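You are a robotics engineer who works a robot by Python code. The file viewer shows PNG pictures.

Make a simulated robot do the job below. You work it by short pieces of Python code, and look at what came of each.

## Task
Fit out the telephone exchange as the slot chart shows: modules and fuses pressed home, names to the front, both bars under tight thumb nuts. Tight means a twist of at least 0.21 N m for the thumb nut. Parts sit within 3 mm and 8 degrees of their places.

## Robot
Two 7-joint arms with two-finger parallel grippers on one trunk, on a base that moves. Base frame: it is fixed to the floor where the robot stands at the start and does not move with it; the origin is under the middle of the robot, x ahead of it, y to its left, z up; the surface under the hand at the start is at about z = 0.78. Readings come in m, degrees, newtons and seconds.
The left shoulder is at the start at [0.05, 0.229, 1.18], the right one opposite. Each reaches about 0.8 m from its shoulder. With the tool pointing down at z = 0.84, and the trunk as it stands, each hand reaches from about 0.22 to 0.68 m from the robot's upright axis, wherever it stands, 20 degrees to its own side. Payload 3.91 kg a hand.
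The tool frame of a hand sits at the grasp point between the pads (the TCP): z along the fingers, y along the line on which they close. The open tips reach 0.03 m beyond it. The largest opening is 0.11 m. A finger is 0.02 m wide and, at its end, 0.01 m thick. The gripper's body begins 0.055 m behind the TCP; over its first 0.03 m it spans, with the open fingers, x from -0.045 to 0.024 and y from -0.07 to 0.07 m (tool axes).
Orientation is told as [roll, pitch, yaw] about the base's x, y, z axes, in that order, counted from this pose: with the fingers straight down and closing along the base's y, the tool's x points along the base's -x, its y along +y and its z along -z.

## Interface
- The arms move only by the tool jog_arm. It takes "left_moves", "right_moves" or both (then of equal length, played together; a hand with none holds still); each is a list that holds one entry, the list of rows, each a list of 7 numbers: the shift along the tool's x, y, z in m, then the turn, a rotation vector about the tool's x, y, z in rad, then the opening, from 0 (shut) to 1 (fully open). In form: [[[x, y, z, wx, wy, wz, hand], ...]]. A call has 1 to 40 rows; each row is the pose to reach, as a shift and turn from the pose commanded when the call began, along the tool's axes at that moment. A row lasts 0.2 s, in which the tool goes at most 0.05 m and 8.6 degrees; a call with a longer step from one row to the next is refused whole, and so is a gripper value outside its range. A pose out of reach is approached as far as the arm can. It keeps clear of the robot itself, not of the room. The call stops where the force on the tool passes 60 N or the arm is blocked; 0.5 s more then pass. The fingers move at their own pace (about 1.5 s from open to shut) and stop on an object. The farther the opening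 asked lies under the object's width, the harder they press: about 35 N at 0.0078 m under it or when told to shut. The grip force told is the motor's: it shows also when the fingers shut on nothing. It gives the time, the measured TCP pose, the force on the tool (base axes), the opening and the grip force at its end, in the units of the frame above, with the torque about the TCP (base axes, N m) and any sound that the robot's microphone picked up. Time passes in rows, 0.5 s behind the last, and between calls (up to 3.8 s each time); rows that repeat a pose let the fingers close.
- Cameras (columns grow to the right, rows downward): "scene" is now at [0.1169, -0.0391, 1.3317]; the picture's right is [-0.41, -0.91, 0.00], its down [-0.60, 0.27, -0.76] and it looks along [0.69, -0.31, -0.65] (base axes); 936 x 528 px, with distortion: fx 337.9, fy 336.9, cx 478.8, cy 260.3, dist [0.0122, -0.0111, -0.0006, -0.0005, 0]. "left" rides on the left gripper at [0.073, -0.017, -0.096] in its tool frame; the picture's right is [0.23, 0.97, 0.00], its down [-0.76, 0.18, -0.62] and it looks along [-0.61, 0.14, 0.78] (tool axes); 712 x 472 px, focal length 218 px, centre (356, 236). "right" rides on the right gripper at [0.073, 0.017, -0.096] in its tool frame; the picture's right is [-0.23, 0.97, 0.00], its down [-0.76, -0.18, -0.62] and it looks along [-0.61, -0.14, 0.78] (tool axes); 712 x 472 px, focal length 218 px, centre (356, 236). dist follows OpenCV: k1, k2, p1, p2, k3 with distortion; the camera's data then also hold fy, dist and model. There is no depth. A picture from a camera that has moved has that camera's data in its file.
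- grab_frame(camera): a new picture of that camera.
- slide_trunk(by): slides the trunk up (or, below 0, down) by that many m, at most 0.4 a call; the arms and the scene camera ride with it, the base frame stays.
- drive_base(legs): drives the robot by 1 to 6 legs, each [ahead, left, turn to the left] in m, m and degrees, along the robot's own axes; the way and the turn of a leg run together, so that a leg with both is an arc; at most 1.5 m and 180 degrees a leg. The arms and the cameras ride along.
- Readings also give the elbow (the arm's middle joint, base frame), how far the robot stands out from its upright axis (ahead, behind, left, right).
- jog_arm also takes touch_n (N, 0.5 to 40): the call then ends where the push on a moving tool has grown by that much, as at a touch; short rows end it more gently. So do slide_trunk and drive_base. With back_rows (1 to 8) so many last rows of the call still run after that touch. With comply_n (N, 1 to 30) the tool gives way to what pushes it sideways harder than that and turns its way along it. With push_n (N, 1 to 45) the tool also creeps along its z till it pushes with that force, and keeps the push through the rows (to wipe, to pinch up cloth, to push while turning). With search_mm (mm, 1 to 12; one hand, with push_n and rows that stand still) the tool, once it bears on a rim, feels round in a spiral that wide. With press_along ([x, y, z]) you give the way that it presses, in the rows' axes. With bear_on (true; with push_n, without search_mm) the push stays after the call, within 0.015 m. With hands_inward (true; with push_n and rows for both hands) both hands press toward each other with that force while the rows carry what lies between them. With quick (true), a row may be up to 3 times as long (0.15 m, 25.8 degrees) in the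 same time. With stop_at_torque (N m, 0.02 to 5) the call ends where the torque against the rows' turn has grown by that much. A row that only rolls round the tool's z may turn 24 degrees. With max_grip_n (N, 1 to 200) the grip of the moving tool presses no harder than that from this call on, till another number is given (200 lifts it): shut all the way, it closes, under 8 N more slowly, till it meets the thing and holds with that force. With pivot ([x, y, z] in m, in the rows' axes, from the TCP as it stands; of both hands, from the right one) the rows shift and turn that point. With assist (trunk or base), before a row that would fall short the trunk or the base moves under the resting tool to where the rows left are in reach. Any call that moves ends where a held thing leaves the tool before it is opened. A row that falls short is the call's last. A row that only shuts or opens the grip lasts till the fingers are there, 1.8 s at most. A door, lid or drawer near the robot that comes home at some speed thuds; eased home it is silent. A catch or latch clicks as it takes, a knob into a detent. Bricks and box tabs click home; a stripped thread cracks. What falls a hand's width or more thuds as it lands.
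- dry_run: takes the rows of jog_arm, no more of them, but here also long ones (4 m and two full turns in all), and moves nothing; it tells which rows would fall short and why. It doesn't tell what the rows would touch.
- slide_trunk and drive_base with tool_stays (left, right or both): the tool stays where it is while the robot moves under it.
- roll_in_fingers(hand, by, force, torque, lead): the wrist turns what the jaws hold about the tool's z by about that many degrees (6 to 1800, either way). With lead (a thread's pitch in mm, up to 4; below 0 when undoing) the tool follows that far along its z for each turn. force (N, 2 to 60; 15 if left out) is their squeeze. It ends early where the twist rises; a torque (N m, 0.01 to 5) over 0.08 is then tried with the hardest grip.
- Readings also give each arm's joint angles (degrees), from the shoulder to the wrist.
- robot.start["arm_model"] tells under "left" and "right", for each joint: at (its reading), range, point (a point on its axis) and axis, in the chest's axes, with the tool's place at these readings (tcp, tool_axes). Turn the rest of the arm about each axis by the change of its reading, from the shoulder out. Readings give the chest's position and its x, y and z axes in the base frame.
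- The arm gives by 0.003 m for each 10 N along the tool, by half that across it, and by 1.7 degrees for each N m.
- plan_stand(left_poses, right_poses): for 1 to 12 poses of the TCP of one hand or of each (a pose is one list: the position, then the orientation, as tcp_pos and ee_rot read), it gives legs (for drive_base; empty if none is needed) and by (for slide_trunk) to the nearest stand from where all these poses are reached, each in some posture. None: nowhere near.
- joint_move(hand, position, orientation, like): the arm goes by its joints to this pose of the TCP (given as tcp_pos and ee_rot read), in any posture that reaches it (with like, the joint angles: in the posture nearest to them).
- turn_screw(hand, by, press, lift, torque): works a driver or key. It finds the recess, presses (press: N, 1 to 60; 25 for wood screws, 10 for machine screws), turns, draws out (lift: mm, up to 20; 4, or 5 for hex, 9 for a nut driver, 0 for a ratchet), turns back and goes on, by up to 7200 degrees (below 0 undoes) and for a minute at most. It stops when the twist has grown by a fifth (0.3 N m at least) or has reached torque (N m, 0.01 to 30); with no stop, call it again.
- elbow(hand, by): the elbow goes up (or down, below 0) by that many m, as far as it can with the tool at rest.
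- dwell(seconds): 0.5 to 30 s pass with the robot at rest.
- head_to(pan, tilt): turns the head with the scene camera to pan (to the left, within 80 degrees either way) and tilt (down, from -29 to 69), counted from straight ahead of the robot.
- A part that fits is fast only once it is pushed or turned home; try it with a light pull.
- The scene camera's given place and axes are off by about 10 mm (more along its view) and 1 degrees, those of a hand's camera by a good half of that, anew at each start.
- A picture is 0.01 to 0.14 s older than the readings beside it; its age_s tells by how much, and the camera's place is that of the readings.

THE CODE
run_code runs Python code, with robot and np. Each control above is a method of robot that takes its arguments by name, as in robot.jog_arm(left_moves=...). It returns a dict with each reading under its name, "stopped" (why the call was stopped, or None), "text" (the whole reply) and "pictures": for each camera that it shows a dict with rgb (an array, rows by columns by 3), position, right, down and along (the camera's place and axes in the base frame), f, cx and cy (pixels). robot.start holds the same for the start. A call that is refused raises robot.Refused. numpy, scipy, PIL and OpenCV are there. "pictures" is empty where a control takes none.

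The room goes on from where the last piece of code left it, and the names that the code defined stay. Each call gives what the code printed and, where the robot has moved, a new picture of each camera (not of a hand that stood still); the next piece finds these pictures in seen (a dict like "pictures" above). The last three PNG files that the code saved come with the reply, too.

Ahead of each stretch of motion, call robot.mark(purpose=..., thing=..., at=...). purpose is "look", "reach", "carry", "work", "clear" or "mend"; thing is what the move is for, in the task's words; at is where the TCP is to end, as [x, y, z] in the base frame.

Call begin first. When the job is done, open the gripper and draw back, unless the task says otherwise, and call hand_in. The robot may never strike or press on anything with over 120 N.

Request:
begin()

```text
The code runs in /workdir/runs/start0.
t: 0.0
left_tcp_pos: [0.4162, -0.0021, 1.1384]
left_ee_rot: [0.0, 0.0, 0.1]
left_force: [-0.9, -0.3, 0.5]
left_wrist_torque: [-0.04, 0.02, 0.01]
left_width: 0.1098
left_grasp_force: 0.0
left_joint angles: [106.2, 13.9, -83.0, 90.8, -73.9, 100.4, -100.7]
left_elbow: [0.3427, 0.2843, 1.2692]
right_tcp_pos: [0.3524, -0.3273, 1.1661]
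right_ee_rot: [0.0, 0.0, -0.1]
right_force: [-0.1, 0.4, 0.5]
right_wrist_torque: [-0.02, 0.0, -0.02]
right_width: 0.11
right_grasp_force: 0.1
right_joint angles: [-13.4, 119.1, 32.9, 114.6, -57.3, 92.6, -142.8]
right_elbow: [0.102, -0.4956, 1.3289]
trunk travel left (down, up): [-0.4, 0.103]
robot x, y, heading: [-0.0019, -0.0012, -0.0]
stands out: [0.461, 0.295, 0.342, 0.568]
chest position: [-0.0001, -0.0013, 1.1794]
chest axes: [[1.0, 0.0, 0.0], [0.0, 1.0, 0.0], [0.0, 0.0, 1.0]]
head pan, tilt: [-24.0, 40.7]
at 0 s; pictures: scene, right, left
```

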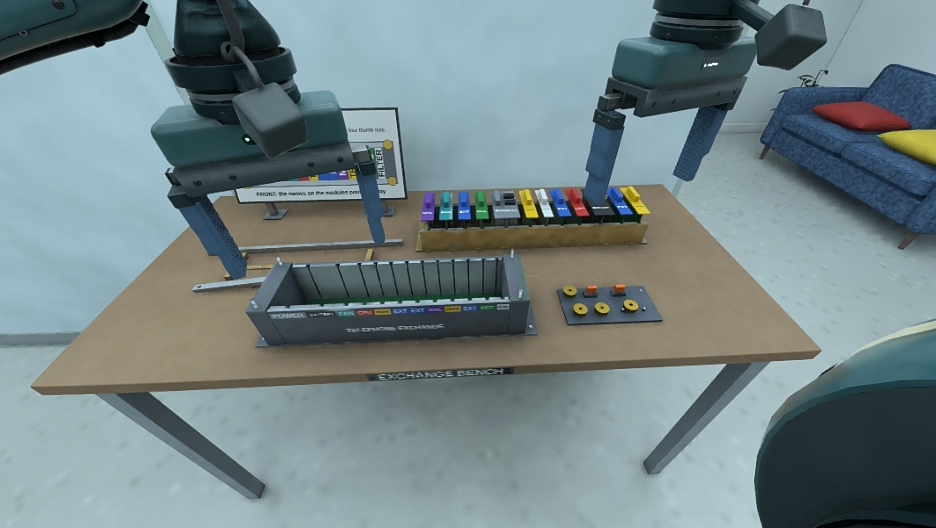

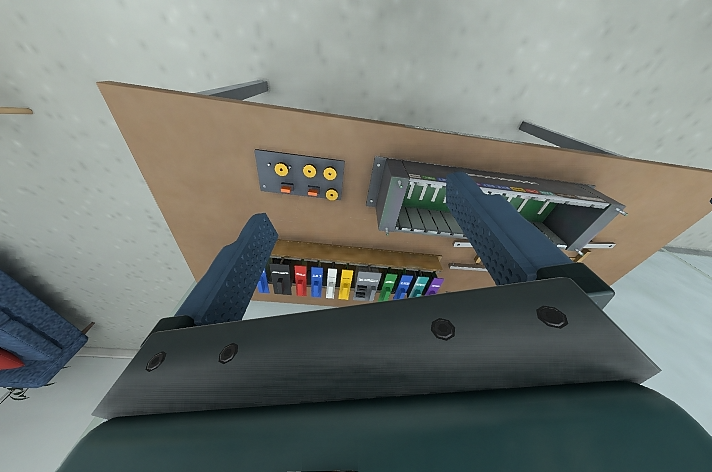

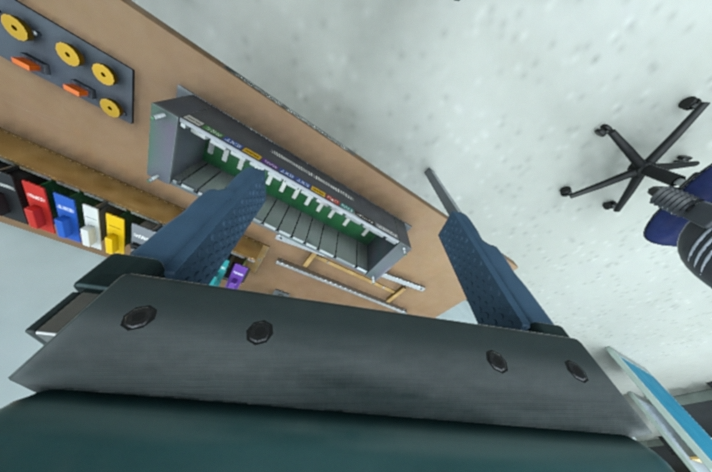

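```python
import numpy as np, cv2
from PIL import Image
print(robot.start.keys())
for k,v in robot.start.items():
    if k not in('pictures','text'): print(k,v)
for c,p in robot.start['pictures'].items():
    print(c,{k:v for k,v in p.items() if k!='rgb'})
def crop(img,x0,y0,x1,y1,s,name):
    im=Image.fromarray(img[y0:y1,x0:x1]).resize((int((x1-x0)*s),int((y1-y0)*s)),Image.BICUBIC); im.save(name)
S=robot.start['pictures']['scene']['rgb']
crop(S,170,90,450,310,5,'a.png')
crop(S,400,170,690,340,5,'b.png')
crop(S,230,230,560,360,5,'c.png')
print([m for m in dir(robot) if not m.startswith('_')])
```

```text
dict_keys(['stopped', 'text', 't', 'left_tcp_pos', 'left_ee_rot', 'left_force', 'left_wrist_torque', 'left_width', 'left_grasp_force', 'left_joint angles', 'left_elbow', 'right_tcp_pos', 'right_ee_rot', 'right_force', 'right_wrist_torque', 'right_width', 'right_grasp_force', 'right_joint angles', 'right_elbow', 'trunk travel left (down, up)', 'robot x, y, heading', 'stands out', 'chest position', 'chest axes', 'head pan, tilt', 'pictures', 'arm_model'])
stopped None
t 0.0
left_tcp_pos [0.4162, -0.0021, 1.1384]
left_ee_rot [0.0, 0.0, 0.1]
left_force [-0.9, -0.3, 0.5]
left_wrist_torque [-0.04, 0.02, 0.01]
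left_width 0.1098
left_grasp_force 0.0
left_joint angles [106.2, 13.9, -83.0, 90.8, -73.9, 100.4, -100.7]
left_elbow [0.3427, 0.2843, 1.2692]
right_tcp_pos [0.3524, -0.3273, 1.1661]
right_ee_rot [0.0, 0.0, -0.1]
right_force [-0.1, 0.4, 0.5]
right_wrist_torque [-0.02, 0.0, -0.02]
right_width 0.11
right_grasp_force 0.1
right_joint angles [-13.4, 119.1, 32.9, 114.6, -57.3, 92.6, -142.8]
right_elbow [0.102, -0.4956, 1.3289]
trunk travel left (down, up) [-0.4, 0.103]
robot x, y, heading [-0.0019, -0.0012, -0.0]
stands out [0.461, 0.295, 0.342, 0.568]
chest position [-0.0001, -0.0013, 1.1794]
chest axes [[1.0, 0.0, 0.0], [0.0, 1.0, 0.0], [0.0, 0.0, 1.0]]
head pan, tilt [-24.0, 40.7]
arm_model {'left': {'at': [106.18, 13.9, -82.98, 90.77, -73.89, 100.36, -100.68], 'range': [[-66.0, 170.0], [-23.0, 147.0], [-147.0, 147.0], [2.0, 144.0], [-164.0, 164.0], [-115.0, 115.0], [-172.0, 172.0]], 'point': [[0.05, 0.1646, 0.0], [0.05, 0.229, 0.0], [0.1367, 0.2513, 0.0252], [0.3429, 0.2842, 0.0875], [0.3791, 0.196, 0.1103], [0.4163, -0.0012, 0.1471], [0.4163, -0.0012, 0.0921]], 'axis': [[0.0, -1.0, 0.0], [-0.2786, 0.0, 0.9604], [-0.9323, -0.2403, -0.2705], [0.3048, -0.1187, -0.945], [-0.1825, 0.9665, -0.1803], [0.9826, 0.1855, 0.0], [-0.0001, 0.0004, 1.0]], 'slides': [False, False, False, False, False, False, False], 'tcp': [0.4163, -0.0013, -0.0429], 'tool_axes': [[-1.0, -0.0002, -0.0001], [-0.0002, 1.0, -0.0004], [0.0001, -0.0004, -1.0]]}, 'right': {'at': [-13.45, 119.06, 32.87, 114.61, -57.27, 92.59, -142.75], 'range': [[-66.0, 170.0], [-23.0, 147.0], [-147.0, 147.0], [2.0, 144.0], [-164.0, 164.0], [-115.0, 115.0], [-172.0, 172.0]], 'point': [[0.05, -0.1646, 0.0], [0.05, -0.229, 0.0], [0.0605, -0.3103, 0.0439], [0.1036, -0.4947, 0.1518], [0.1897, -0.4504, 0.1669], [0.3521, -0.3273, 0.1762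], [0.3521, -0.3273, 0.1212]], 'axis': [[0.0, -1.0, 0.0], [-0.9726, 0.0, 0.2325], [0.113, -0.8741, 0.4725], [-0.3572, 0.408, 0.8402], [0.7959, 0.6037, 0.0453], [-0.6043, 0.7968, -0.0003], [0.0003, -0.0002, -1.0]], 'slides': [False, False, False, False, False, False, False], 'tcp': [0.3522, -0.3273, -0.0138], 'tool_axes': [[-1.0, 0.0012, -0.0003], [0.0012, 1.0, -0.0002], [0.0003, -0.0002, -1.0]]}}
scene {'position': array([ 0.1169, -0.0391,  1.3317]), 'right': array([-0.4073, -0.9133,  0.    ]), 'down': array([-0.5961,  0.2658, -0.7577]), 'along': array([ 0.692 , -0.3086, -0.6526]), 'f': 337.9, 'cx': 478.8, 'cy': 260.3, 'fy': 336.9, 'dist': array([ 0.0122, -0.0111, -0.0006, -0.0005,  0.    ]), 'model': 'radial', 'age_s': 0.044}
right {'position': array([ 0.2791, -0.3114,  1.2616]), 'right': array([ 0.2281,  0.9737, -0.0016]), 'down': array([ 0.7615, -0.1773,  0.6234]), 'along': array([ 0.6066, -0.1435, -0.7819]), 'f': 218.3, 'cx': 356.0, 'cy': 236.0, 'age_s': 0.027}
left {'position': array([ 0.3431, -0.0191,  1.2326]), 'right': array([-0.2268,  0.9739, -0.0011]), 'down': array([0.762 , 0.1782, 0.6225]), 'along': array([ 0.6064,  0.1404, -0.7826]), 'f': 218.3, 'cx': 356.0, 'cy': 236.0, 'age_s': 0.025}
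['Refused', 'start']
at 0 s; pictures: a.png, b.png, c.png
```

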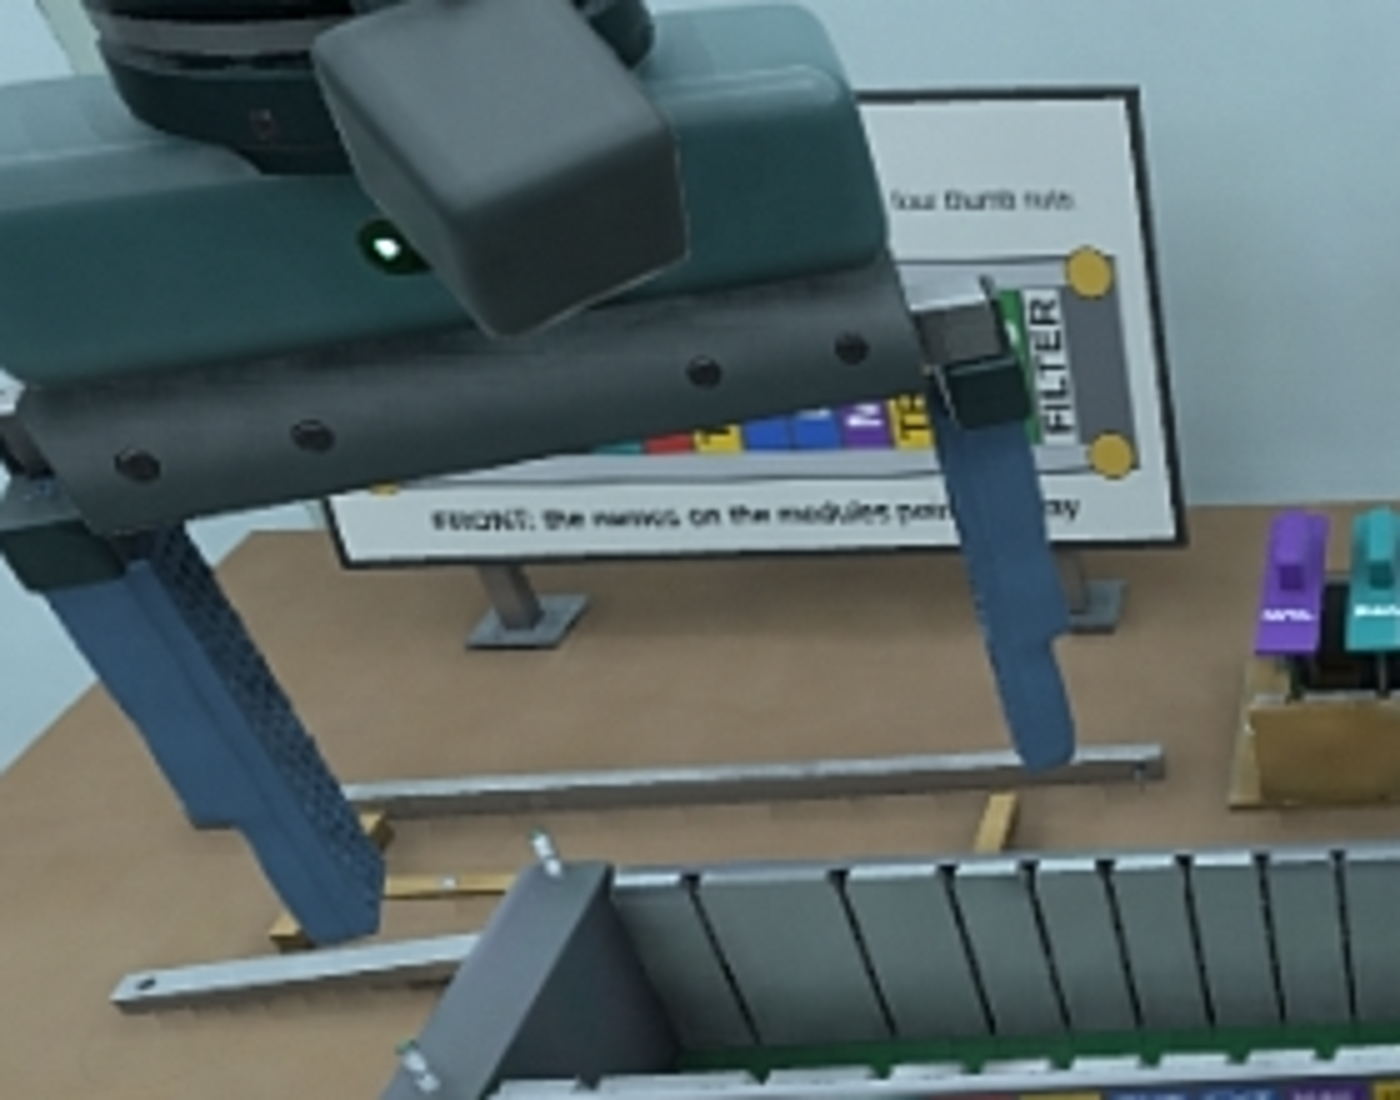

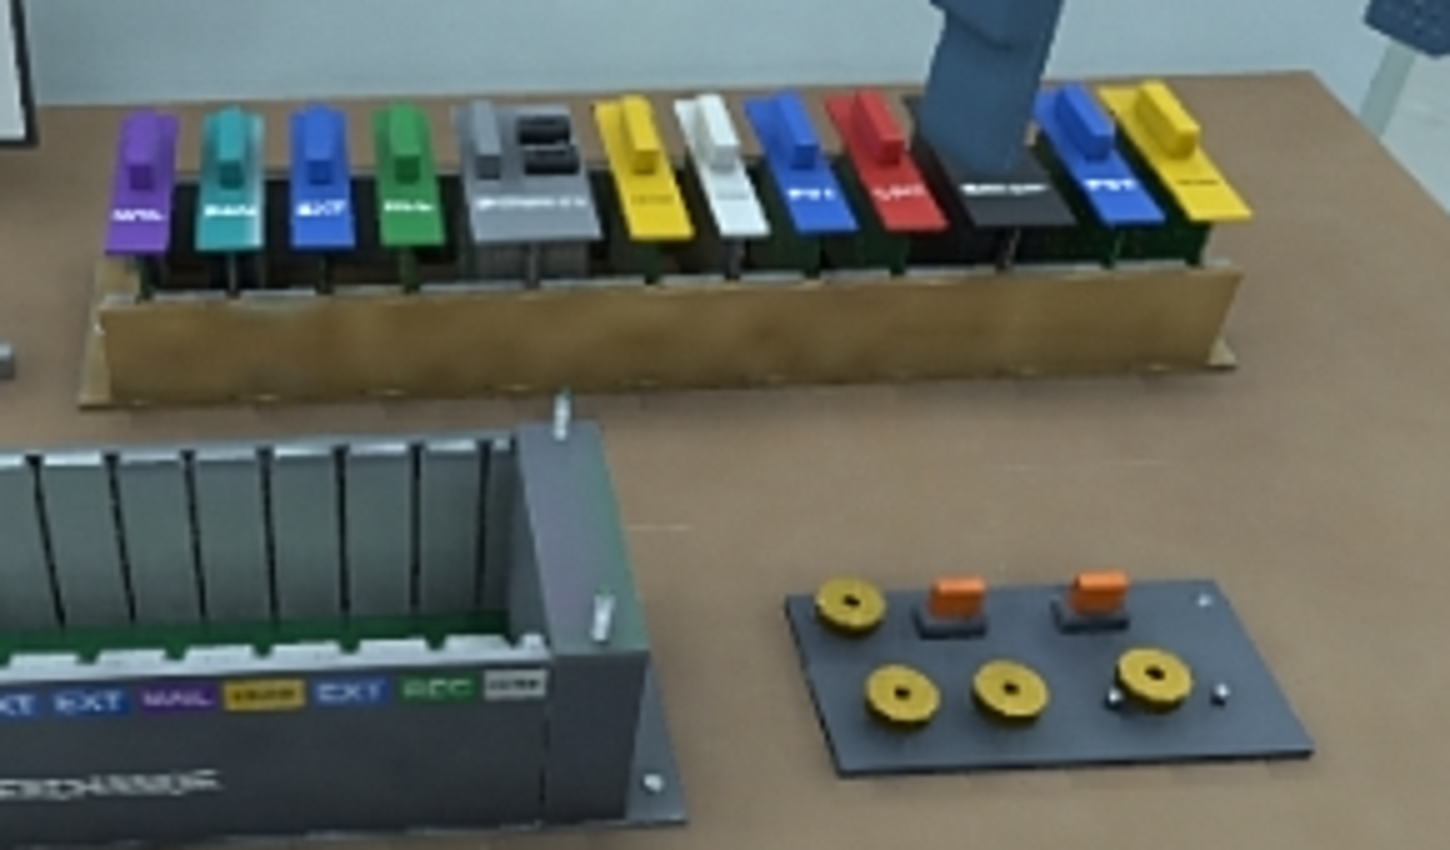

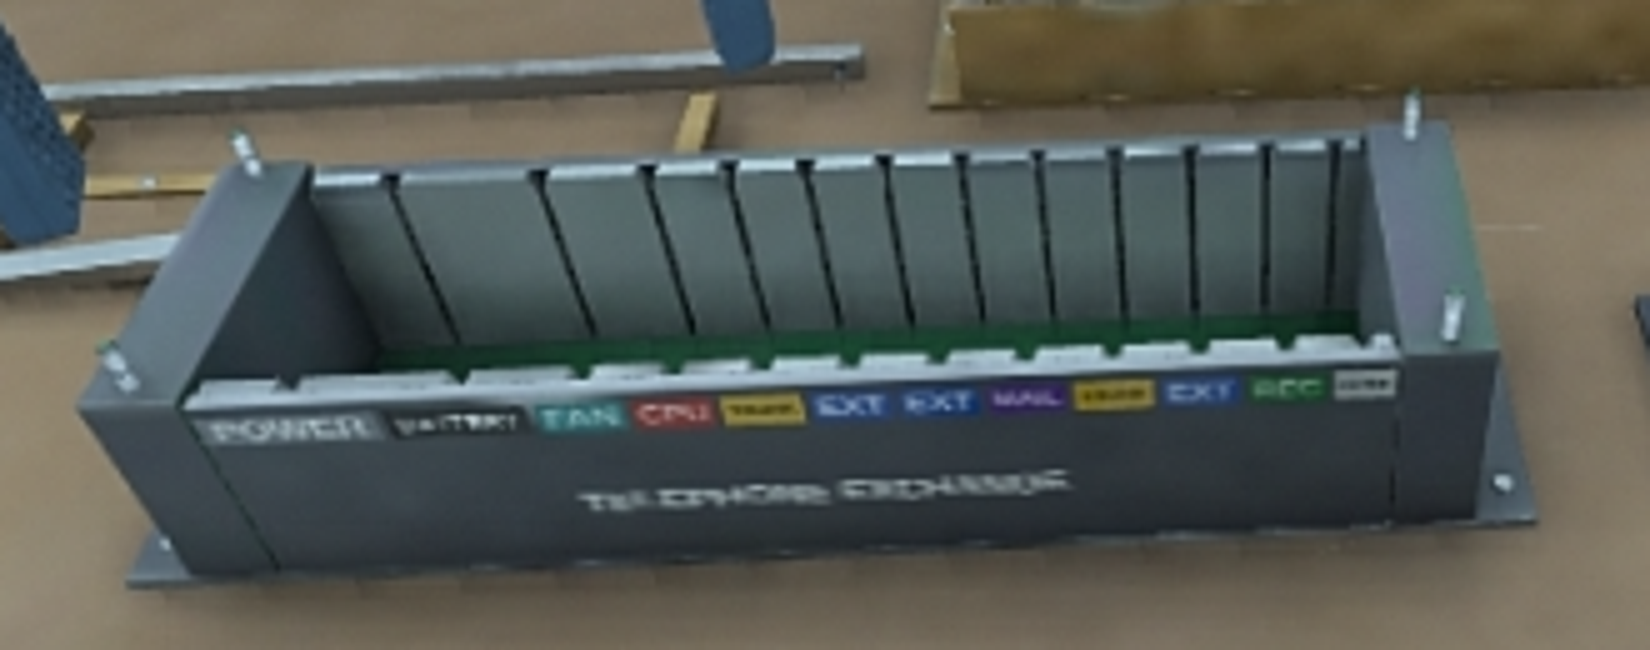

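```python
from scipy.spatial.transform import Rotation as Rot
def ray(p,u,v):
    f=p['f']; fy=p.get('fy',f)
    if 'dist' in p and p['dist'] is not None:
        K=np.array([[f,0,p['cx']],[0,fy,p['cy']],[0,0,1.]])
        x,y=cv2.undistortPoints(np.array([[[u,v]]],float),K,np.array(p['dist'],float))[0,0]
    else:
        x=(u-p['cx'])/f; y=(v-p['cy'])/fy
    d=np.array(p['right'])*x+np.array(p['down'])*y+np.array(p['along'])
    return np.array(p['position'],float),d/np.linalg.norm(d)
def onz(p,u,v,z):
    o,d=ray(p,u,v); return o+d*(z-o[2])/d[2]
def proj(p,X):
    X=np.atleast_2d(np.array(X,float))-np.array(p['position'])
    c=np.stack([X@p['right'],X@p['down'],X@p['along']],1)
    x=c[:,0]/c[:,2]; y=c[:,1]/c[:,2]
    if 'dist' in p and p['dist'] is not None:
        k1,k2,p1,p2,k3=p['dist']; r2=x*x+y*y; g=1+k1*r2+k2*r2**2+k3*r2**3
        x,y=x*g+2*p1*x*y+p2*(r2+2*x*x), y*g+p1*(r2+2*y*y)+2*p2*x*y
    return np.stack([p['cx']+p['f']*x,p['cy']+p.get('fy',p['f'])*y],1)
def tri(obs):
    A=np.zeros((3,3));b=np.zeros(3);rs=[]
    for p,u,v in obs:
        o,d=ray(p,u,v);M=np.eye(3)-np.outer(d,d);A+=M;b+=M@o;rs.append((o,d))
    X=np.linalg.solve(A,b)
    return X,[float(np.linalg.norm(np.cross(X-o,d))) for o,d in rs]
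P0=robot.start['pictures']
np.set_printoptions(precision=4,suppress=True,linewidth=150)
s=P0['scene']
for n,(u,v) in dict(tFL=(31,387),tFR=(820,350),tBR=(662,184),tBL=(220,196),rackFL=(255.5,346.5),rackFR=(537,334),trayFL=(567.5,324.5),trayFR=(662,320),trayBL=(557,289),trayBR=(643,286),standFL=(416,251),standFR=(647,243)).items():
    print(n,onz(s,u,v,0.78))
R=P0['right']['rgb'];L=P0['left']['rgb']
crop(R,230,130,470,310,6,'a.png')
crop(R,420,130,660,310,6,'b.png')
crop(L,130,70,450,330,5,'c.png')
```

```text
tFL [0.7087 0.5602 0.78  ]
tFR [ 0.1948 -0.7885  0.78  ]
tBR [ 0.8113 -1.0273  0.78  ]
tBL [1.3263 0.3265 0.78  ]
rackFL [0.6438 0.1959 0.78  ]
rackFR [ 0.4483 -0.314   0.78  ]
trayFL [ 0.4434 -0.3836  0.78  ]
trayFR [ 0.3736 -0.5691  0.78  ]
trayBL [ 0.5377 -0.4216  0.78  ]
trayBR [ 0.4655 -0.6072  0.78  ]
standFL [ 0.8017 -0.1669  0.78  ]
standFR [ 0.5843 -0.7365  0.78  ]
at 0 s; pictures: a.png, b.png, c.png
```

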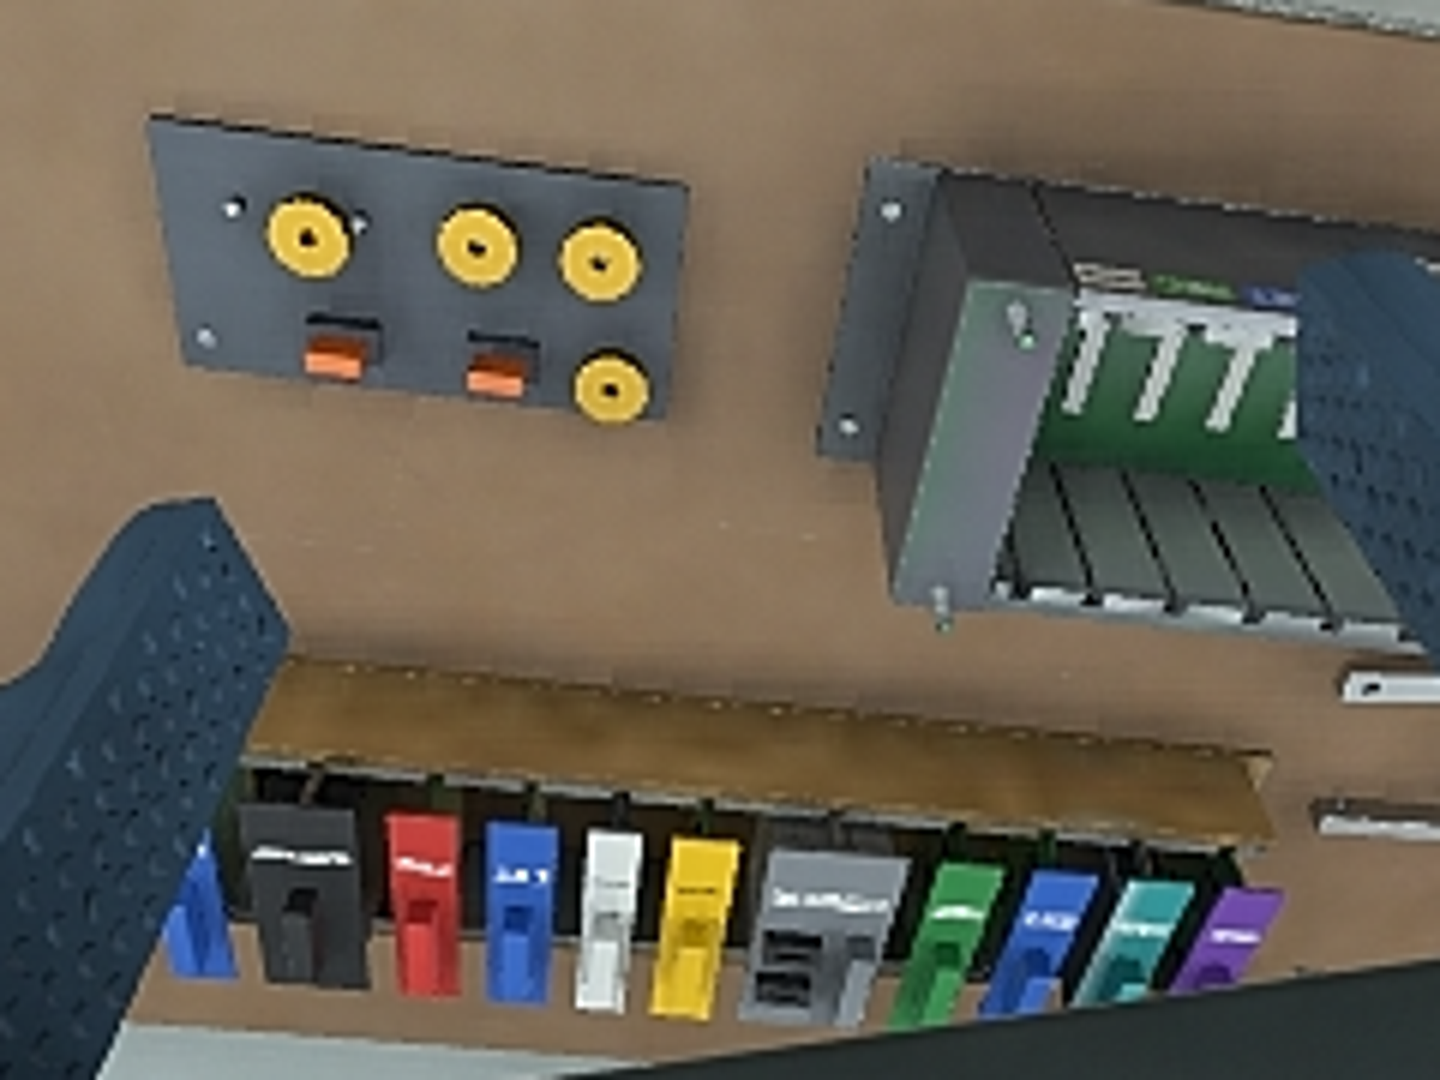

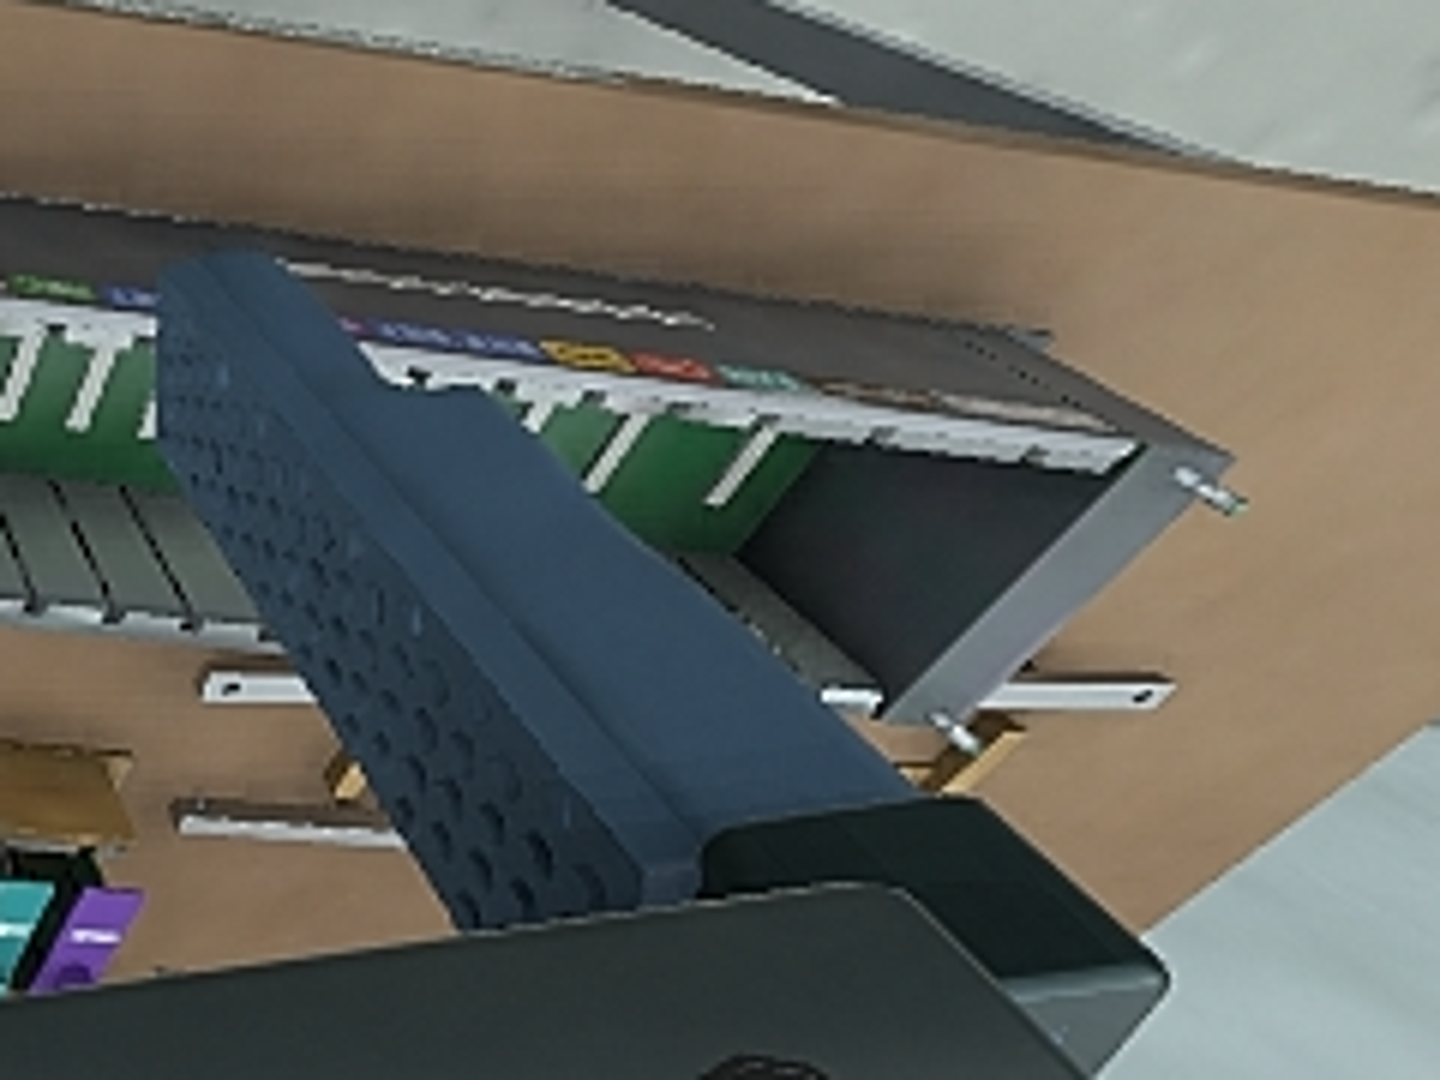

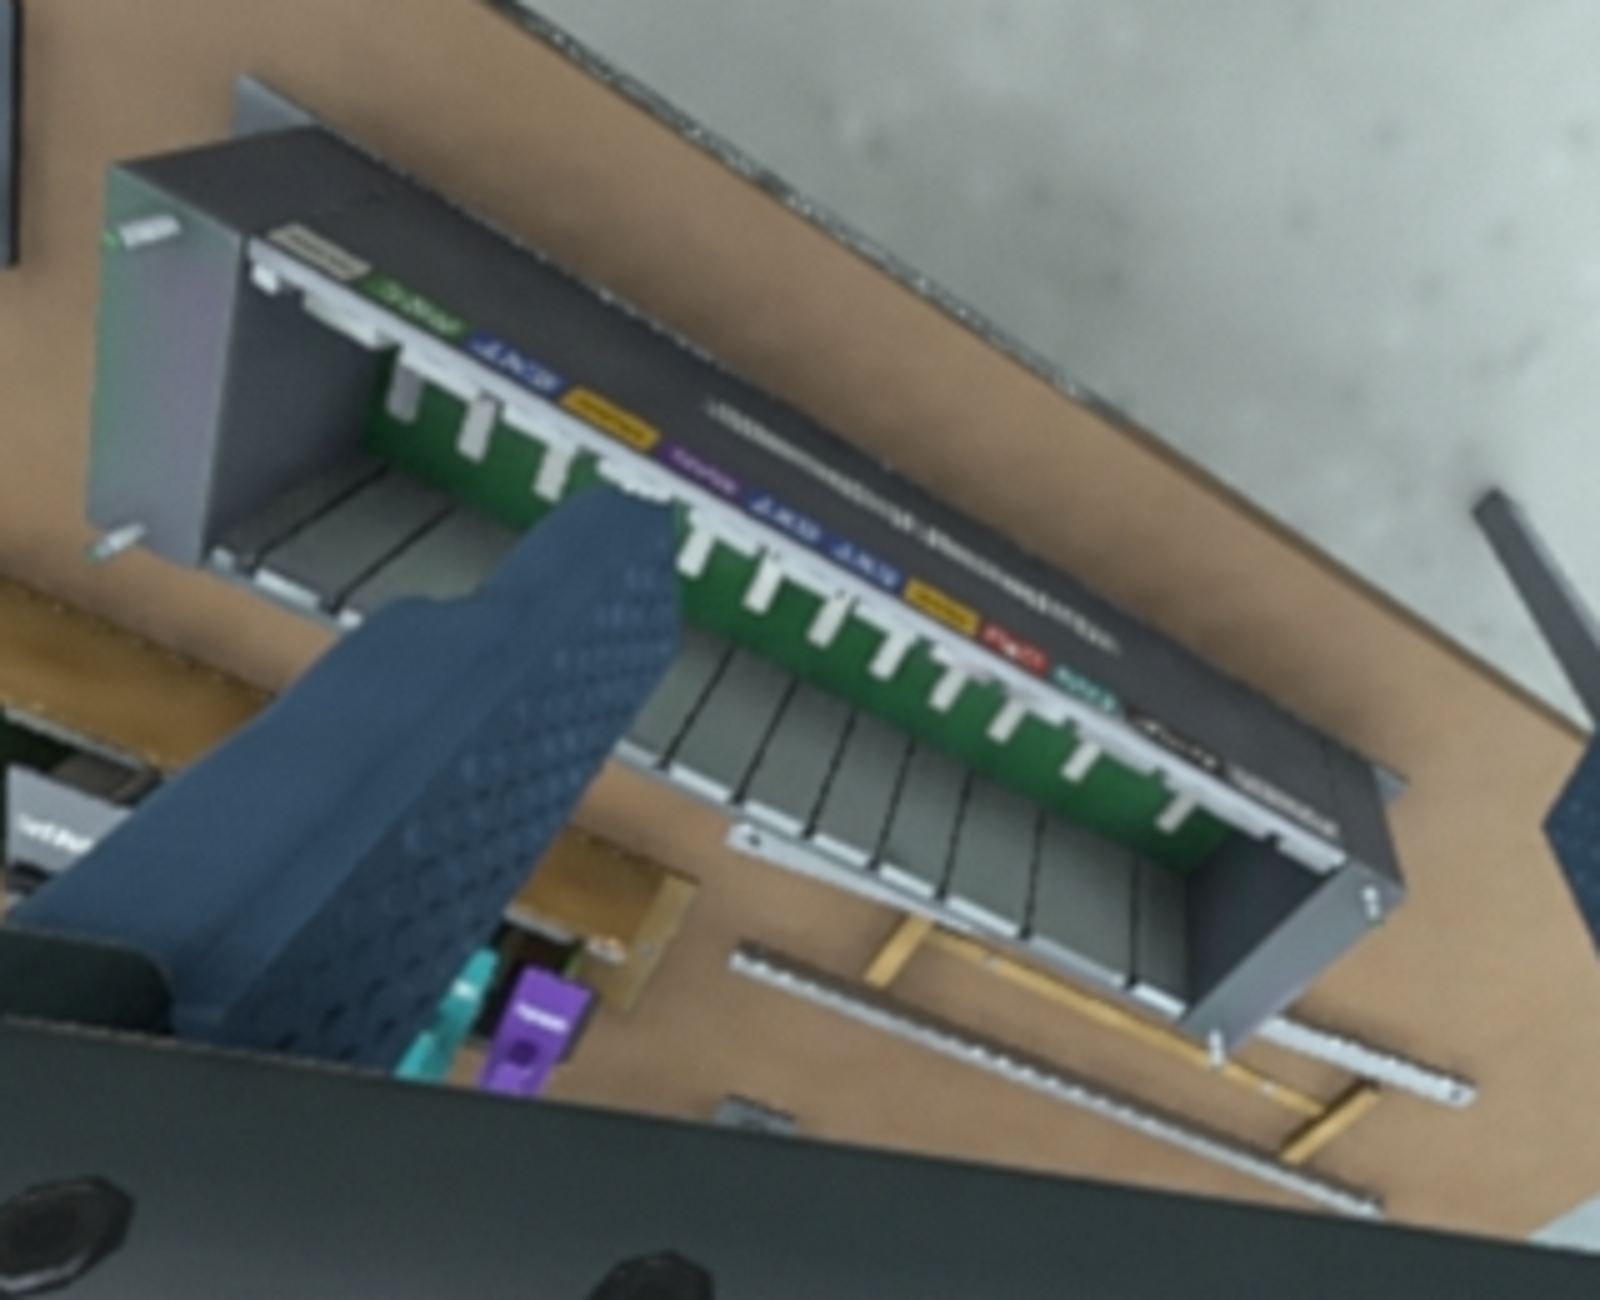

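```python
th=np.radians(-20.9)
EA=np.array([np.cos(th),np.sin(th),0]);EL=np.array([-np.sin(th),np.cos(th),0])
def T(X): X=np.array(X); return np.stack([X@EA,X@EL,X[...,2]],-1)
def W(a,l,z): return a*EA+l*EL+np.array([0,0,z])
s,r,l=P0['scene'],P0['right'],P0['left']
def cs(x,y,x0,y0,k): return (x0+x/k-0.5,y0+y/k-0.5)
sa=lambda x,y:(s,)+cs(x,y,170,90,5); sb=lambda x,y:(s,)+cs(x,y,400,170,5); sc=lambda x,y:(s,)+cs(x,y,230,230,5)
ra=lambda x,y:(r,)+cs(x,y,230,130,6); rb=lambda x,y:(r,)+cs(x,y,420,130,6); lc=lambda x,y:(l,)+cs(x,y,130,70,5)
F={'studFR':[sc(1457,295),ra(1027,342),lc(112,238)],
'studBR':[sc(1413,93),ra(943,625),lc(95,553)],
'studFL':[sc(108,350),rb(1240,507),lc(1375,918)],
'studBL':[sc(240,135),rb(972,745),lc(1218,1062)],
'topFR':[sc(1498,352),ra(968,282),lc(110,167)],
'topFL':[sc(80,405),rb(1235,458),lc(1405,892)],
'baseFR':[sc(1537,520),ra(870,157),lc(243,75)],
'nutA':[sb(851,601),ra(611,390),(l,111,106)],
'nutB':[sb(902,692),ra(600,263),(l,103,74)],
'nutC':[sb(1011,688),ra(478,247),(l,67,54)],
'nutD':[sb(1155,673),ra(308,238),(l,13,26)],
'mailFL':[sb(106,250),ra(1285,890),lc(595,988)],
'powFR':[sb(600,236),ra(770,853)],
'batFR':[sb(1076,222),ra(241,808)],
'bar1L':[sa(146,984),rb(1143,696),lc(1457,1093)],
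'bar1R':[rb(231,688),lc(754,840)],
'bar2R':[sa(1163,747),rb(180,830),lc(730,962)],
}
for n,o in F.items():
    X,e=tri(o);print(n,T(X),np.round(e,4))
for z in(0.1,0.3,0.5):print(onz(l,457,0,z))
print(onz(s,1185/5+170,545/5+90,0.83))
crop(L,380,0,540,60,6,'a.png')
```

```text
studFR [ 0.5302 -0.0906  0.908 ] [0.0031 0.0009 0.0036]
studBR [ 0.6391 -0.0901  0.9071] [0.0064 0.0024 0.0051]
studFL [0.5308 0.3632 0.9031] [0.0069 0.0027 0.0047]
studBL [0.6417 0.3636 0.902 ] [0.0085 0.0047 0.0041]
topFR [ 0.5245 -0.1065  0.8841] [0.0031 0.001  0.0032]
topFL [0.5243 0.3787 0.882 ] [0.0076 0.004  0.004 ]
baseFR [ 0.5228 -0.1305  0.7866] [0.0035 0.001  0.0038]
nutA [ 0.6177 -0.216   0.8039] [0.0065 0.0012 0.0076]
nutB [ 0.5676 -0.2237  0.8042] [0.0048 0.0003 0.0051]
nutC [ 0.5676 -0.2682  0.8043] [0.005  0.0004 0.0048]
nutD [ 0.5719 -0.3291  0.8045] [0.0056 0.001  0.0055]
mailFL [0.7906 0.1042 0.8768] [0.0098 0.0045 0.0061]
powFR [ 0.7869 -0.1294  0.8864] [0.0039 0.0039]
batFR [ 0.7617 -0.3412  0.9069] [0.0002 0.0002]
bar1L [0.6871 0.5974 0.7867] [0.0085 0.0056 0.0039]
bar1R [0.7232 0.1396 0.8033] [0.001 0.001]
bar2R [0.826  0.1626 0.798 ] [0.0078 0.0032 0.0053]
[0.0924 0.2907 0.1   ]
[0.1367 0.236  0.3   ]
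[0.1809 0.1813 0.5   ]
[ 0.9808 -0.198   0.83  ]
at 0 s; pictures: a.png
```

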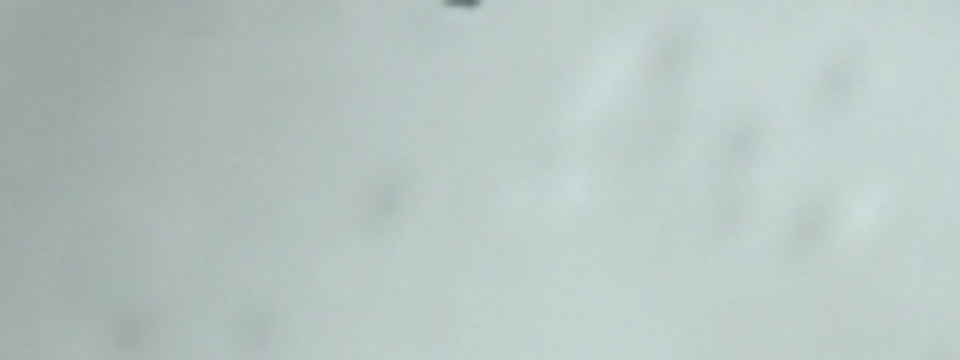

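```python
def pose(a,l,z,yaw=0): return list(map(float,W(a,l,z)))+[0,0,-20.9+yaw]
def ps(**k):
    try:
        r=robot.plan_stand(**k); print(r['text'])
    except Exception as e: print('ERR',e)
ps(right_poses=[pose(.85,-.43,.9),pose(.85,-.43,1.03),pose(.85,-.1,1.03),pose(.585,-.06,1.03),pose(.585,.27,1.03),pose(.585,.27,.9)])
ps(left_poses=[pose(.85,.09,.9),pose(.85,-.1,1.03),pose(.585,.32,1.03),pose(.585,-.03,1.03),pose(.585,-.03,.9)])
ps(right_poses=[pose(.85,-.43,.9),pose(.85,-.43,1.03),pose(.85,-.1,1.03),pose(.585,-.06,1.03),pose(.585,.27,1.03),pose(.585,.27,.9)],left_poses=[pose(.85,.09,.9),pose(.85,-.1,1.03),pose(.585,.32,1.03),pose(.585,-.03,1.03),pose(.585,-.03,.9)])
ps(right_poses=[pose(.85,-.43,.9),pose(.85,-.43,1.03),pose(.85,.1,1.03),pose(.85,.1,.9),pose(.585,-.06,1.03),pose(.585,.32,1.03),pose(.585,.32,.9)])
```

```text
legs: [[0.15, -0.15, 0.0], [0.0, 0.0, 30.0]]
by: 0.0
legs: [[0.15, -0.15, 0.0], [0.0, 0.0, -60.0]]
by: 0.0
legs: None
by: None
legs: [[0.225, -0.15, 0.0], [0.0, 0.0, 60.0]]
by: -0.2
at 0 s; pictures: scene
```

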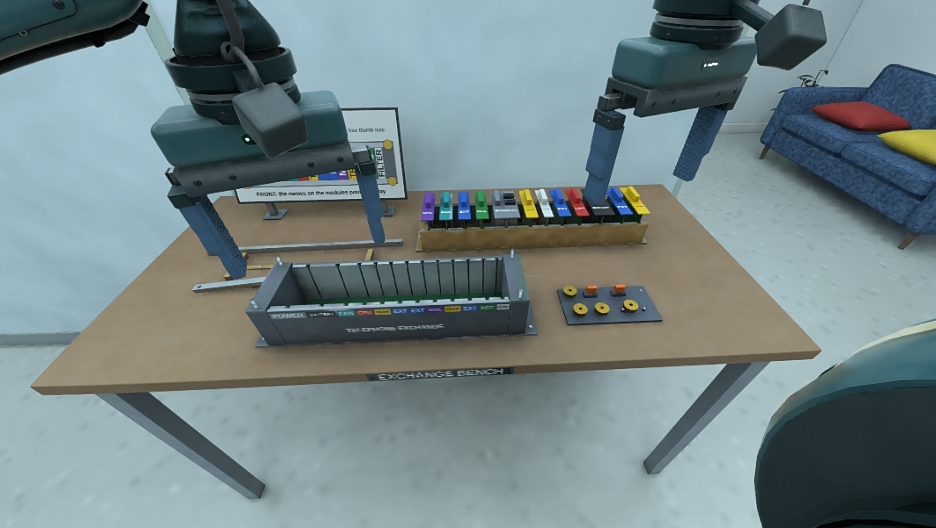

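```python
from scipy.optimize import least_squares
AM=robot.start['arm_model']
def fk(h,q,allp=False):
    m=AM[h];Rm=np.eye(3);t=np.zeros(3);pts=[]
    for i in range(7):
        p=np.array(m['point'][i]);a=np.array(m['axis'][i]);a=a/np.linalg.norm(a)
        pts.append(Rm@p+t)
        Ri=Rot.from_rotvec(a*np.radians(q[i]-m['at'][i])).as_matrix()
        t=t+Rm@(p-Ri@p);Rm=Rm@Ri
    P=Rm@np.array(m['tcp'])+t;A=Rm@np.array(m['tool_axes']).T
    return (P,A,pts) if allp else (P,A)
R0=np.diag([-1.,1,-1])
def Rrpy(r): return Rot.from_euler('xyz',r,degrees=True).as_matrix()@R0
def ik(h,P,A,q0,w=1e-4):
    m=AM[h];lo,hi=np.array(m['range']).T;mid=(lo+hi)/2
    def f(q):
        p,a=fk(h,q);return np.r_[(p-P),0.3*Rot.from_matrix(a@A.T).as_rotvec(),w*((q-mid)/(hi-lo)*2)**3*10,1e-6*(q-q0)]
    s=least_squares(f,np.clip(q0,lo+1e-3,hi-1e-3),bounds=(lo,hi),xtol=1e-5,max_nfev=60)
    return s.x,np.linalg.norm(s.fun[:6]),np.min(np.minimum(s.x-lo,hi-s.x))
def test(h,stand,poses,q0,zc=1.18):
    a0,l0,hd=stand;Rb=Rot.from_euler('z',hd,degrees=True).as_matrix()
    for (a,l_,z,yaw) in poses:
        P=Rb.T@np.array([a-a0,l_-l0,z-zc]);A=Rb.T@Rrpy([0,0,yaw])
        q,e,mg=ik(h,P,A,np.array(q0,float));q0=q
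        el=Rb@fk(h,q,True)[2][3]+[a0,l0,zc]
        print((a,l_,z,yaw),np.round(q),'err %.4f marg %.0f'%(e,mg),'elbow',np.round(el,2))
PR=[(.85,-.44,1.03,0),(.85,-.44,.93,0),(.85,-.1,1.03,0),(.85,.09,.93,0),(.85,.09,1.03,0),(.585,.33,1.03,0),(.585,.33,.92,0),(.585,.1,.92,0),(.585,-.06,1.03,0),(.585,-.06,.92,0),(.57,-.25,.83,0)]
for st in[(.24,0.0,30),(.24,0,45),(.26,0,20)]:
    print(st);test('right',st,PR,AM['right']['at'])
```

```text
(0.24, 0.0, 30)
(0.85, -0.44, 1.03, 0) [ -66.   85.   77.   72.  -96.   99. -172.] err 0.0120 marg 0 elbow [ 0.55 -0.45  1.17]
(0.85, -0.44, 0.93, 0) [ -65.   85.   57.   71.  -90.   81. -172.] err 0.0112 marg 0 elbow [ 0.55 -0.44  1.17]
(0.85, -0.1, 1.03, 0) [ -45.  127.   31.   90.  -63.   71. -131.] err 0.0000 marg 20 elbow [ 0.65 -0.31  1.31]
(0.85, 0.09, 0.93, 0) [ -66.  147.   42.   83.  -63.   57. -116.] err 0.0451 marg 0 elbow [ 0.69 -0.18  1.28]
(0.85, 0.09, 1.03, 0) [ -66.  147.   57.   75.  -65.   76. -117.] err 0.0167 marg 0 elbow [ 0.69 -0.18  1.28]
(0.585, 0.33, 1.03, 0) [-66. 147.  73. 113. -74.  62. -74.] err 0.1928 marg 0 elbow [ 0.69 -0.18  1.28]
(0.585, 0.33, 0.92, 0) [-66. 147.  61. 116. -80.  50. -73.] err 0.2184 marg 0 elbow [ 0.69 -0.18  1.28]
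(0.585, 0.1, 0.92, 0) [-66. 147.  53. 126. -87.  56. -65.] err 0.0400 marg 0 elbow [ 0.69 -0.18  1.28]
(0.585, -0.06, 1.03, 0) [-33. 122.  39. 144. -72.  70. -80.] err 0.0037 marg 0 elbow [ 0.62 -0.34  1.32]
(0.585, -0.06, 0.92, 0) [ -52.  131.   28.  143. -100.   53.  -66.] err 0.0000 marg 1 elbow [ 0.66 -0.28  1.29]
(0.57, -0.25, 0.83, 0) [  14.  107.  -72.  140. -131.   42.  -95.] err 0.0000 marg 4 elbow [ 0.54 -0.44  1.25]
(0.24, 0, 45)
(0.85, -0.44, 1.03, 0) [ -66.   62.   90.   80. -107.  108. -172.] err 0.0369 marg 0 elbow [ 0.55 -0.41  1.13]
(0.85, -0.44, 0.93, 0) [ -66.   59.   73.   78. -105.   91. -172.] err 0.0332 marg 0 elbow [ 0.54 -0.41  1.12]
(0.85, -0.1, 1.03, 0) [ -15.   88.   24.  102.  -90.  100. -124.] err 0.0000 marg 15 elbow [ 0.67 -0.33  1.17]
(0.85, 0.09, 0.93, 0) [ -60.  134.   30.   87.  -63.   57. -113.] err 0.0000 marg 6 elbow [ 0.73 -0.14  1.28]
(0.85, 0.09, 1.03, 0) [ -48.  131.   34.   88.  -61.   71. -114.] err 0.0000 marg 16 elbow [ 0.72 -0.16  1.31]
(0.585, 0.33, 1.03, 0) [-66. 147.  70. 106. -73.  69. -67.] err 0.0989 marg 0 elbow [ 0.72 -0.06  1.28]
(0.585, 0.33, 0.92, 0) [-66. 147.  56. 111. -78.  53. -66.] err 0.1277 marg 0 elbow [ 0.72 -0.06  1.28]
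(0.585, 0.1, 0.92, 0) [-61. 141.  42. 133. -93.  54. -49.] err 0.0000 marg 5 elbow [ 0.73 -0.1   1.29]
(0.585, -0.06, 1.03, 0) [-52.  90.  65. 144. -74.  99. -79.] err 0.0512 marg 0 elbow [ 0.67 -0.33  1.19]
(0.585, -0.06, 0.92, 0) [ -62.   92.   38.  144. -105.   76.  -78.] err 0.0432 marg 0 elbow [ 0.68 -0.33  1.18]
(0.57, -0.25, 0.83, 0) [ -64.    8.   49.  141. -134.   90. -156.] err 0.0000 marg 2 elbow [ 0.29 -0.36  1.03]
(0.26, 0, 20)
(0.85, -0.44, 1.03, 0) [ -66.   99.   68.   69.  -87.   93. -172.] err 0.0010 marg 0 elbow [ 0.55 -0.46  1.2 ]
(0.85, -0.44, 0.93, 0) [ -66.  101.   48.   70.  -79.   74. -172.] err 0.0037 marg 0 elbow [ 0.56 -0.46  1.2 ]
(0.85, -0.1, 1.03, 0) [ -56.  139.   44.   85.  -62.   72. -131.] err 0.0000 marg 8 elbow [ 0.65 -0.31  1.3 ]
(0.85, 0.09, 0.93, 0) [ -66.  147.   50.   92.  -70.   55. -112.] err 0.1054 marg 0 elbow [ 0.67 -0.26  1.28]
(0.85, 0.09, 1.03, 0) [ -66.  147.   63.   86.  -69.   71. -113.] err 0.0799 marg 0 elbow [ 0.67 -0.26  1.28]
(0.585, 0.33, 1.03, 0) [-66. 147.  76. 119. -74.  57. -77.] err 0.2543 marg 0 elbow [ 0.67 -0.26  1.29]
(0.585, 0.33, 0.92, 0) [-66. 147.  64. 122. -81.  47. -76.] err 0.2787 marg 0 elbow [ 0.67 -0.26  1.28]
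(0.585, 0.1, 0.92, 0) [-66. 147.  57. 128. -86.  55. -71.] err 0.0922 marg 0 elbow [ 0.67 -0.26  1.28]
(0.585, -0.06, 1.03, 0) [-43. 136.  51. 140. -70.  65. -80.] err 0.0000 marg 4 elbow [ 0.61 -0.33  1.34]
(0.585, -0.06, 0.92, 0) [-62. 142.  42. 139. -97.  54. -67.] err 0.0000 marg 4 elbow [ 0.66 -0.29  1.29]
(0.57, -0.25, 0.83, 0) [  -8.   97.  -40.  139. -126.   55. -101.] err 0.0000 marg 5 elbow [ 0.51 -0.48  1.2 ]
at 0 s; pictures: none, as the robot has not moved
```

```python
import time
def fkv(h,Q):
    m=AM[h];n=len(Q);Rm=np.tile(np.eye(3),(n,1,1));t=np.zeros((n,3));ax=[];pt=[]
    for i in range(7):
        p=np.array(m['point'][i]);a=np.array(m['axis'][i]);a=a/np.linalg.norm(a)
        pt.append(Rm@p+t);ax.append(Rm@a)
        Ri=Rot.from_rotvec(np.radians(Q[:,i]-m['at'][i])[:,None]*a).as_matrix()
        t=t+np.einsum('nij,nj->ni',Rm,p-Ri@p);Rm=Rm@Ri
    return Rm@np.array(m['tcp'])+t,Rm@np.array(m['tool_axes']).T,np.stack(pt,1),np.stack(ax,1)
def ikv(h,P,A,Q,it=60,mg=4):
    lo,hi=np.array(AM[h]['range']).T;lo=lo+mg;hi=hi-mg;Q=np.clip(Q.copy(),lo,hi)
    for k in range(it):
        p,a,pt,ax=fkv(h,Q)
        e=np.c_[P-p,0.3*Rot.from_matrix(A@a.transpose(0,2,1)).as_rotvec()]
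        J=np.concatenate([np.cross(ax,p[:,None]-pt),0.3*ax],2).transpose(0,2,1)
        for _ in range(2):
            dq=np.einsum('nji,nj->ni',J,np.linalg.solve(J@J.transpose(0,2,1)+1e-4*np.eye(6),e[...,None])[...,0])
            blk=((Q<=lo)&(dq<0))|((Q>=hi)&(dq>0));J=J*(~blk)[:,None,:]
        dq=np.degrees(dq);dq/=np.maximum(1,np.abs(dq).max(1,keepdims=True)/15)
        Q=np.clip(Q+dq,lo,hi)
    return Q,np.linalg.norm(e,axis=1)
xs=np.arange(0.70,0.19,-0.04);ys=np.arange(0.6,-0.61,-0.04)
def rmap(h,q0,dzs,yaw=0):
    G=np.array([(x,y) for x in xs for y in ys]);ok=np.ones(len(G),bool)
    for dz in dzs:
        P=np.c_[G,np.full(len(G),dz)];A=np.tile(Rrpy([0,0,yaw]),(len(G),1,1))
        Q,e=ikv(h,P,A,np.tile(np.array(q0,float),(len(G),1)));ok&=e<1e-3
    ok=ok.reshape(len(xs),-1)
    print(h,q0,dzs,yaw);print('     '+''.join('%-5.1f'%y+' '*5 for y in ys[::5]))
    for x,o in zip(xs,ok):print('%.2f '%x+''.join('# ' if k else '. ' for k in o))
t0=time.time()
rmap('left',AM['left']['at'],[-0.26,-0.15])
rmap('right',AM['right']['at'],[-0.26,-0.15])
rmap('right',[106,14,83,90,74,100,100],[-0.26,-0.15])
print(time.time()-t0)
```

```text
left [106.18, 13.9, -82.98, 90.77, -73.89, 100.36, -100.68] [-0.26, -0.15] 0
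     0.6       0.4       0.2       -0.0      -0.2      -0.4      -0.6      
0.70 . . . . . . . . . . . . . . . . . . . . . . . . . . . . . . . 
0.66 . . . . . . . . . . . . . . . . . . . . . . . . . . . . . . . 
0.62 . . . . . . . # # # # # # # # . . . . . . . . . . . . . . . . 
0.58 . . . . . . # # # # # # # # # # # . . . . . . . . . . . . . . 
0.54 . . . . . # # # # # # # # # # # # # . . . . . . . . . . . . . 
0.50 . . . . # # # # # # # # # # # # # # # . . . . . . . . . . . . 
0.46 . . . . # # # # # # # # # # # # # # # # . . . . . . . . . . . 
0.42 . . . # # # # # # # # # # # # # # # # # . . . . . . . . . . . 
0.38 . . . # # # # # # # # # # # # # # # # # . . . . . . . . . . . 
0.34 . . . # # # # # # # # # # # # # # # # # . . . . . . . . . . . 
0.30 . . . # # # # # # # # # # # # # # # # # . . . . . . . . . . . 
0.26 . . . # # # # . . . . . . # # # # # # # . . . . . . . . . . . 
0.22 . . . . # . . . . . . . . . # # # # # # . . . . . . . . . . . 
right [-13.45, 119.06, 32.87, 114.61, -57.27, 92.59, -142.75] [-0.26, -0.15] 0
     0.6       0.4       0.2       -0.0      -0.2      -0.4      -0.6      
0.70 . . . . . . . . . . . . . . . . . . . . . . . . . . . . . . . 
0.66 . . . . . . . . . . . . . . . . . . . . . . . . . . . . . . . 
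0.62 . . . . . . . . . . . . . . . . . . . . . . . . . . . . . . . 
0.58 . . . . . . . . . . . . . . . . . . . . . . . . . . . . . . . 
0.54 . . . . . . . . . . . . . . . . . . . . . . . . . . . . . . . 
0.50 . . . . . . . . . . . . . . . . . . . . . . . # # # . . . . . 
0.46 . . . . . . . . . . . . . . . . . . . . . # # # # # # . . . . 
0.42 . . . . . . . . . . . . . . . . . . . . . # # # # # # # . . . 
0.38 . . . . . . . . . . . . . . . . . . . . # # # # # # # # . . . 
0.34 . . . . . . . . . . . . . . . . . . . . # # # # # # # # . . . 
0.30 . . . . . . . . . . . . . . . . . . . . # # # # # # # # . . . 
0.26 . . . . . . . . . . . . . . . . . . . . . . . . # # # . . . . 
0.22 . . . . . . . . . . . . . . . . . . . . . . . . . . # . . . . 
right [106, 14, 83, 90, 74, 100, 100] [-0.26, -0.15] 0
     0.6       0.4       0.2       -0.0      -0.2      -0.4      -0.6      
0.70 . . . . . . . . . . . . . . . . . . . . . . . . . . . . . . . 
0.66 . . . . . . . . . . . . . . . . . . . . . . . . . . . . . . . 
0.62 . . . . . . . . . . . . . . . . . . . . . # # # # # # . . . . 
0.58 . . . . . . . . . . . . . . . . . . . . . . # # # # # # # . . 
0.54 . . . . . . . . . . . . . . . . . . . . . . . # # # # # # # . 
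0.50 . . . . . . . . . . . . . . . . . . . . . . . # # # # # # # # 
0.46 . . . . . . . . . . . . . . . . . . . . . . . . # # # # # # # 
0.42 . . . . . . . . . . . . . . . . . . . . . . . . . # # # # # # 
0.38 . . . . . . . . . . . . . . . . . . . . . . . . . # # # # # # 
0.34 . . . . . . . . . . . . . . . . . . . . . . . . . . # # # # # 
0.30 . . . . . . . . . . . . . . . . . . . . . . . . . . # # # # # 
0.26 . . . . . . . . . . . . . . . . . . . . . . . . . . # # # # # 
0.22 . . . . . . . . . . . . . . . . . . . . . . . . . . # # # # # 
3.0339741706848145
at 0 s; pictures: none, as the robot has not moved
```

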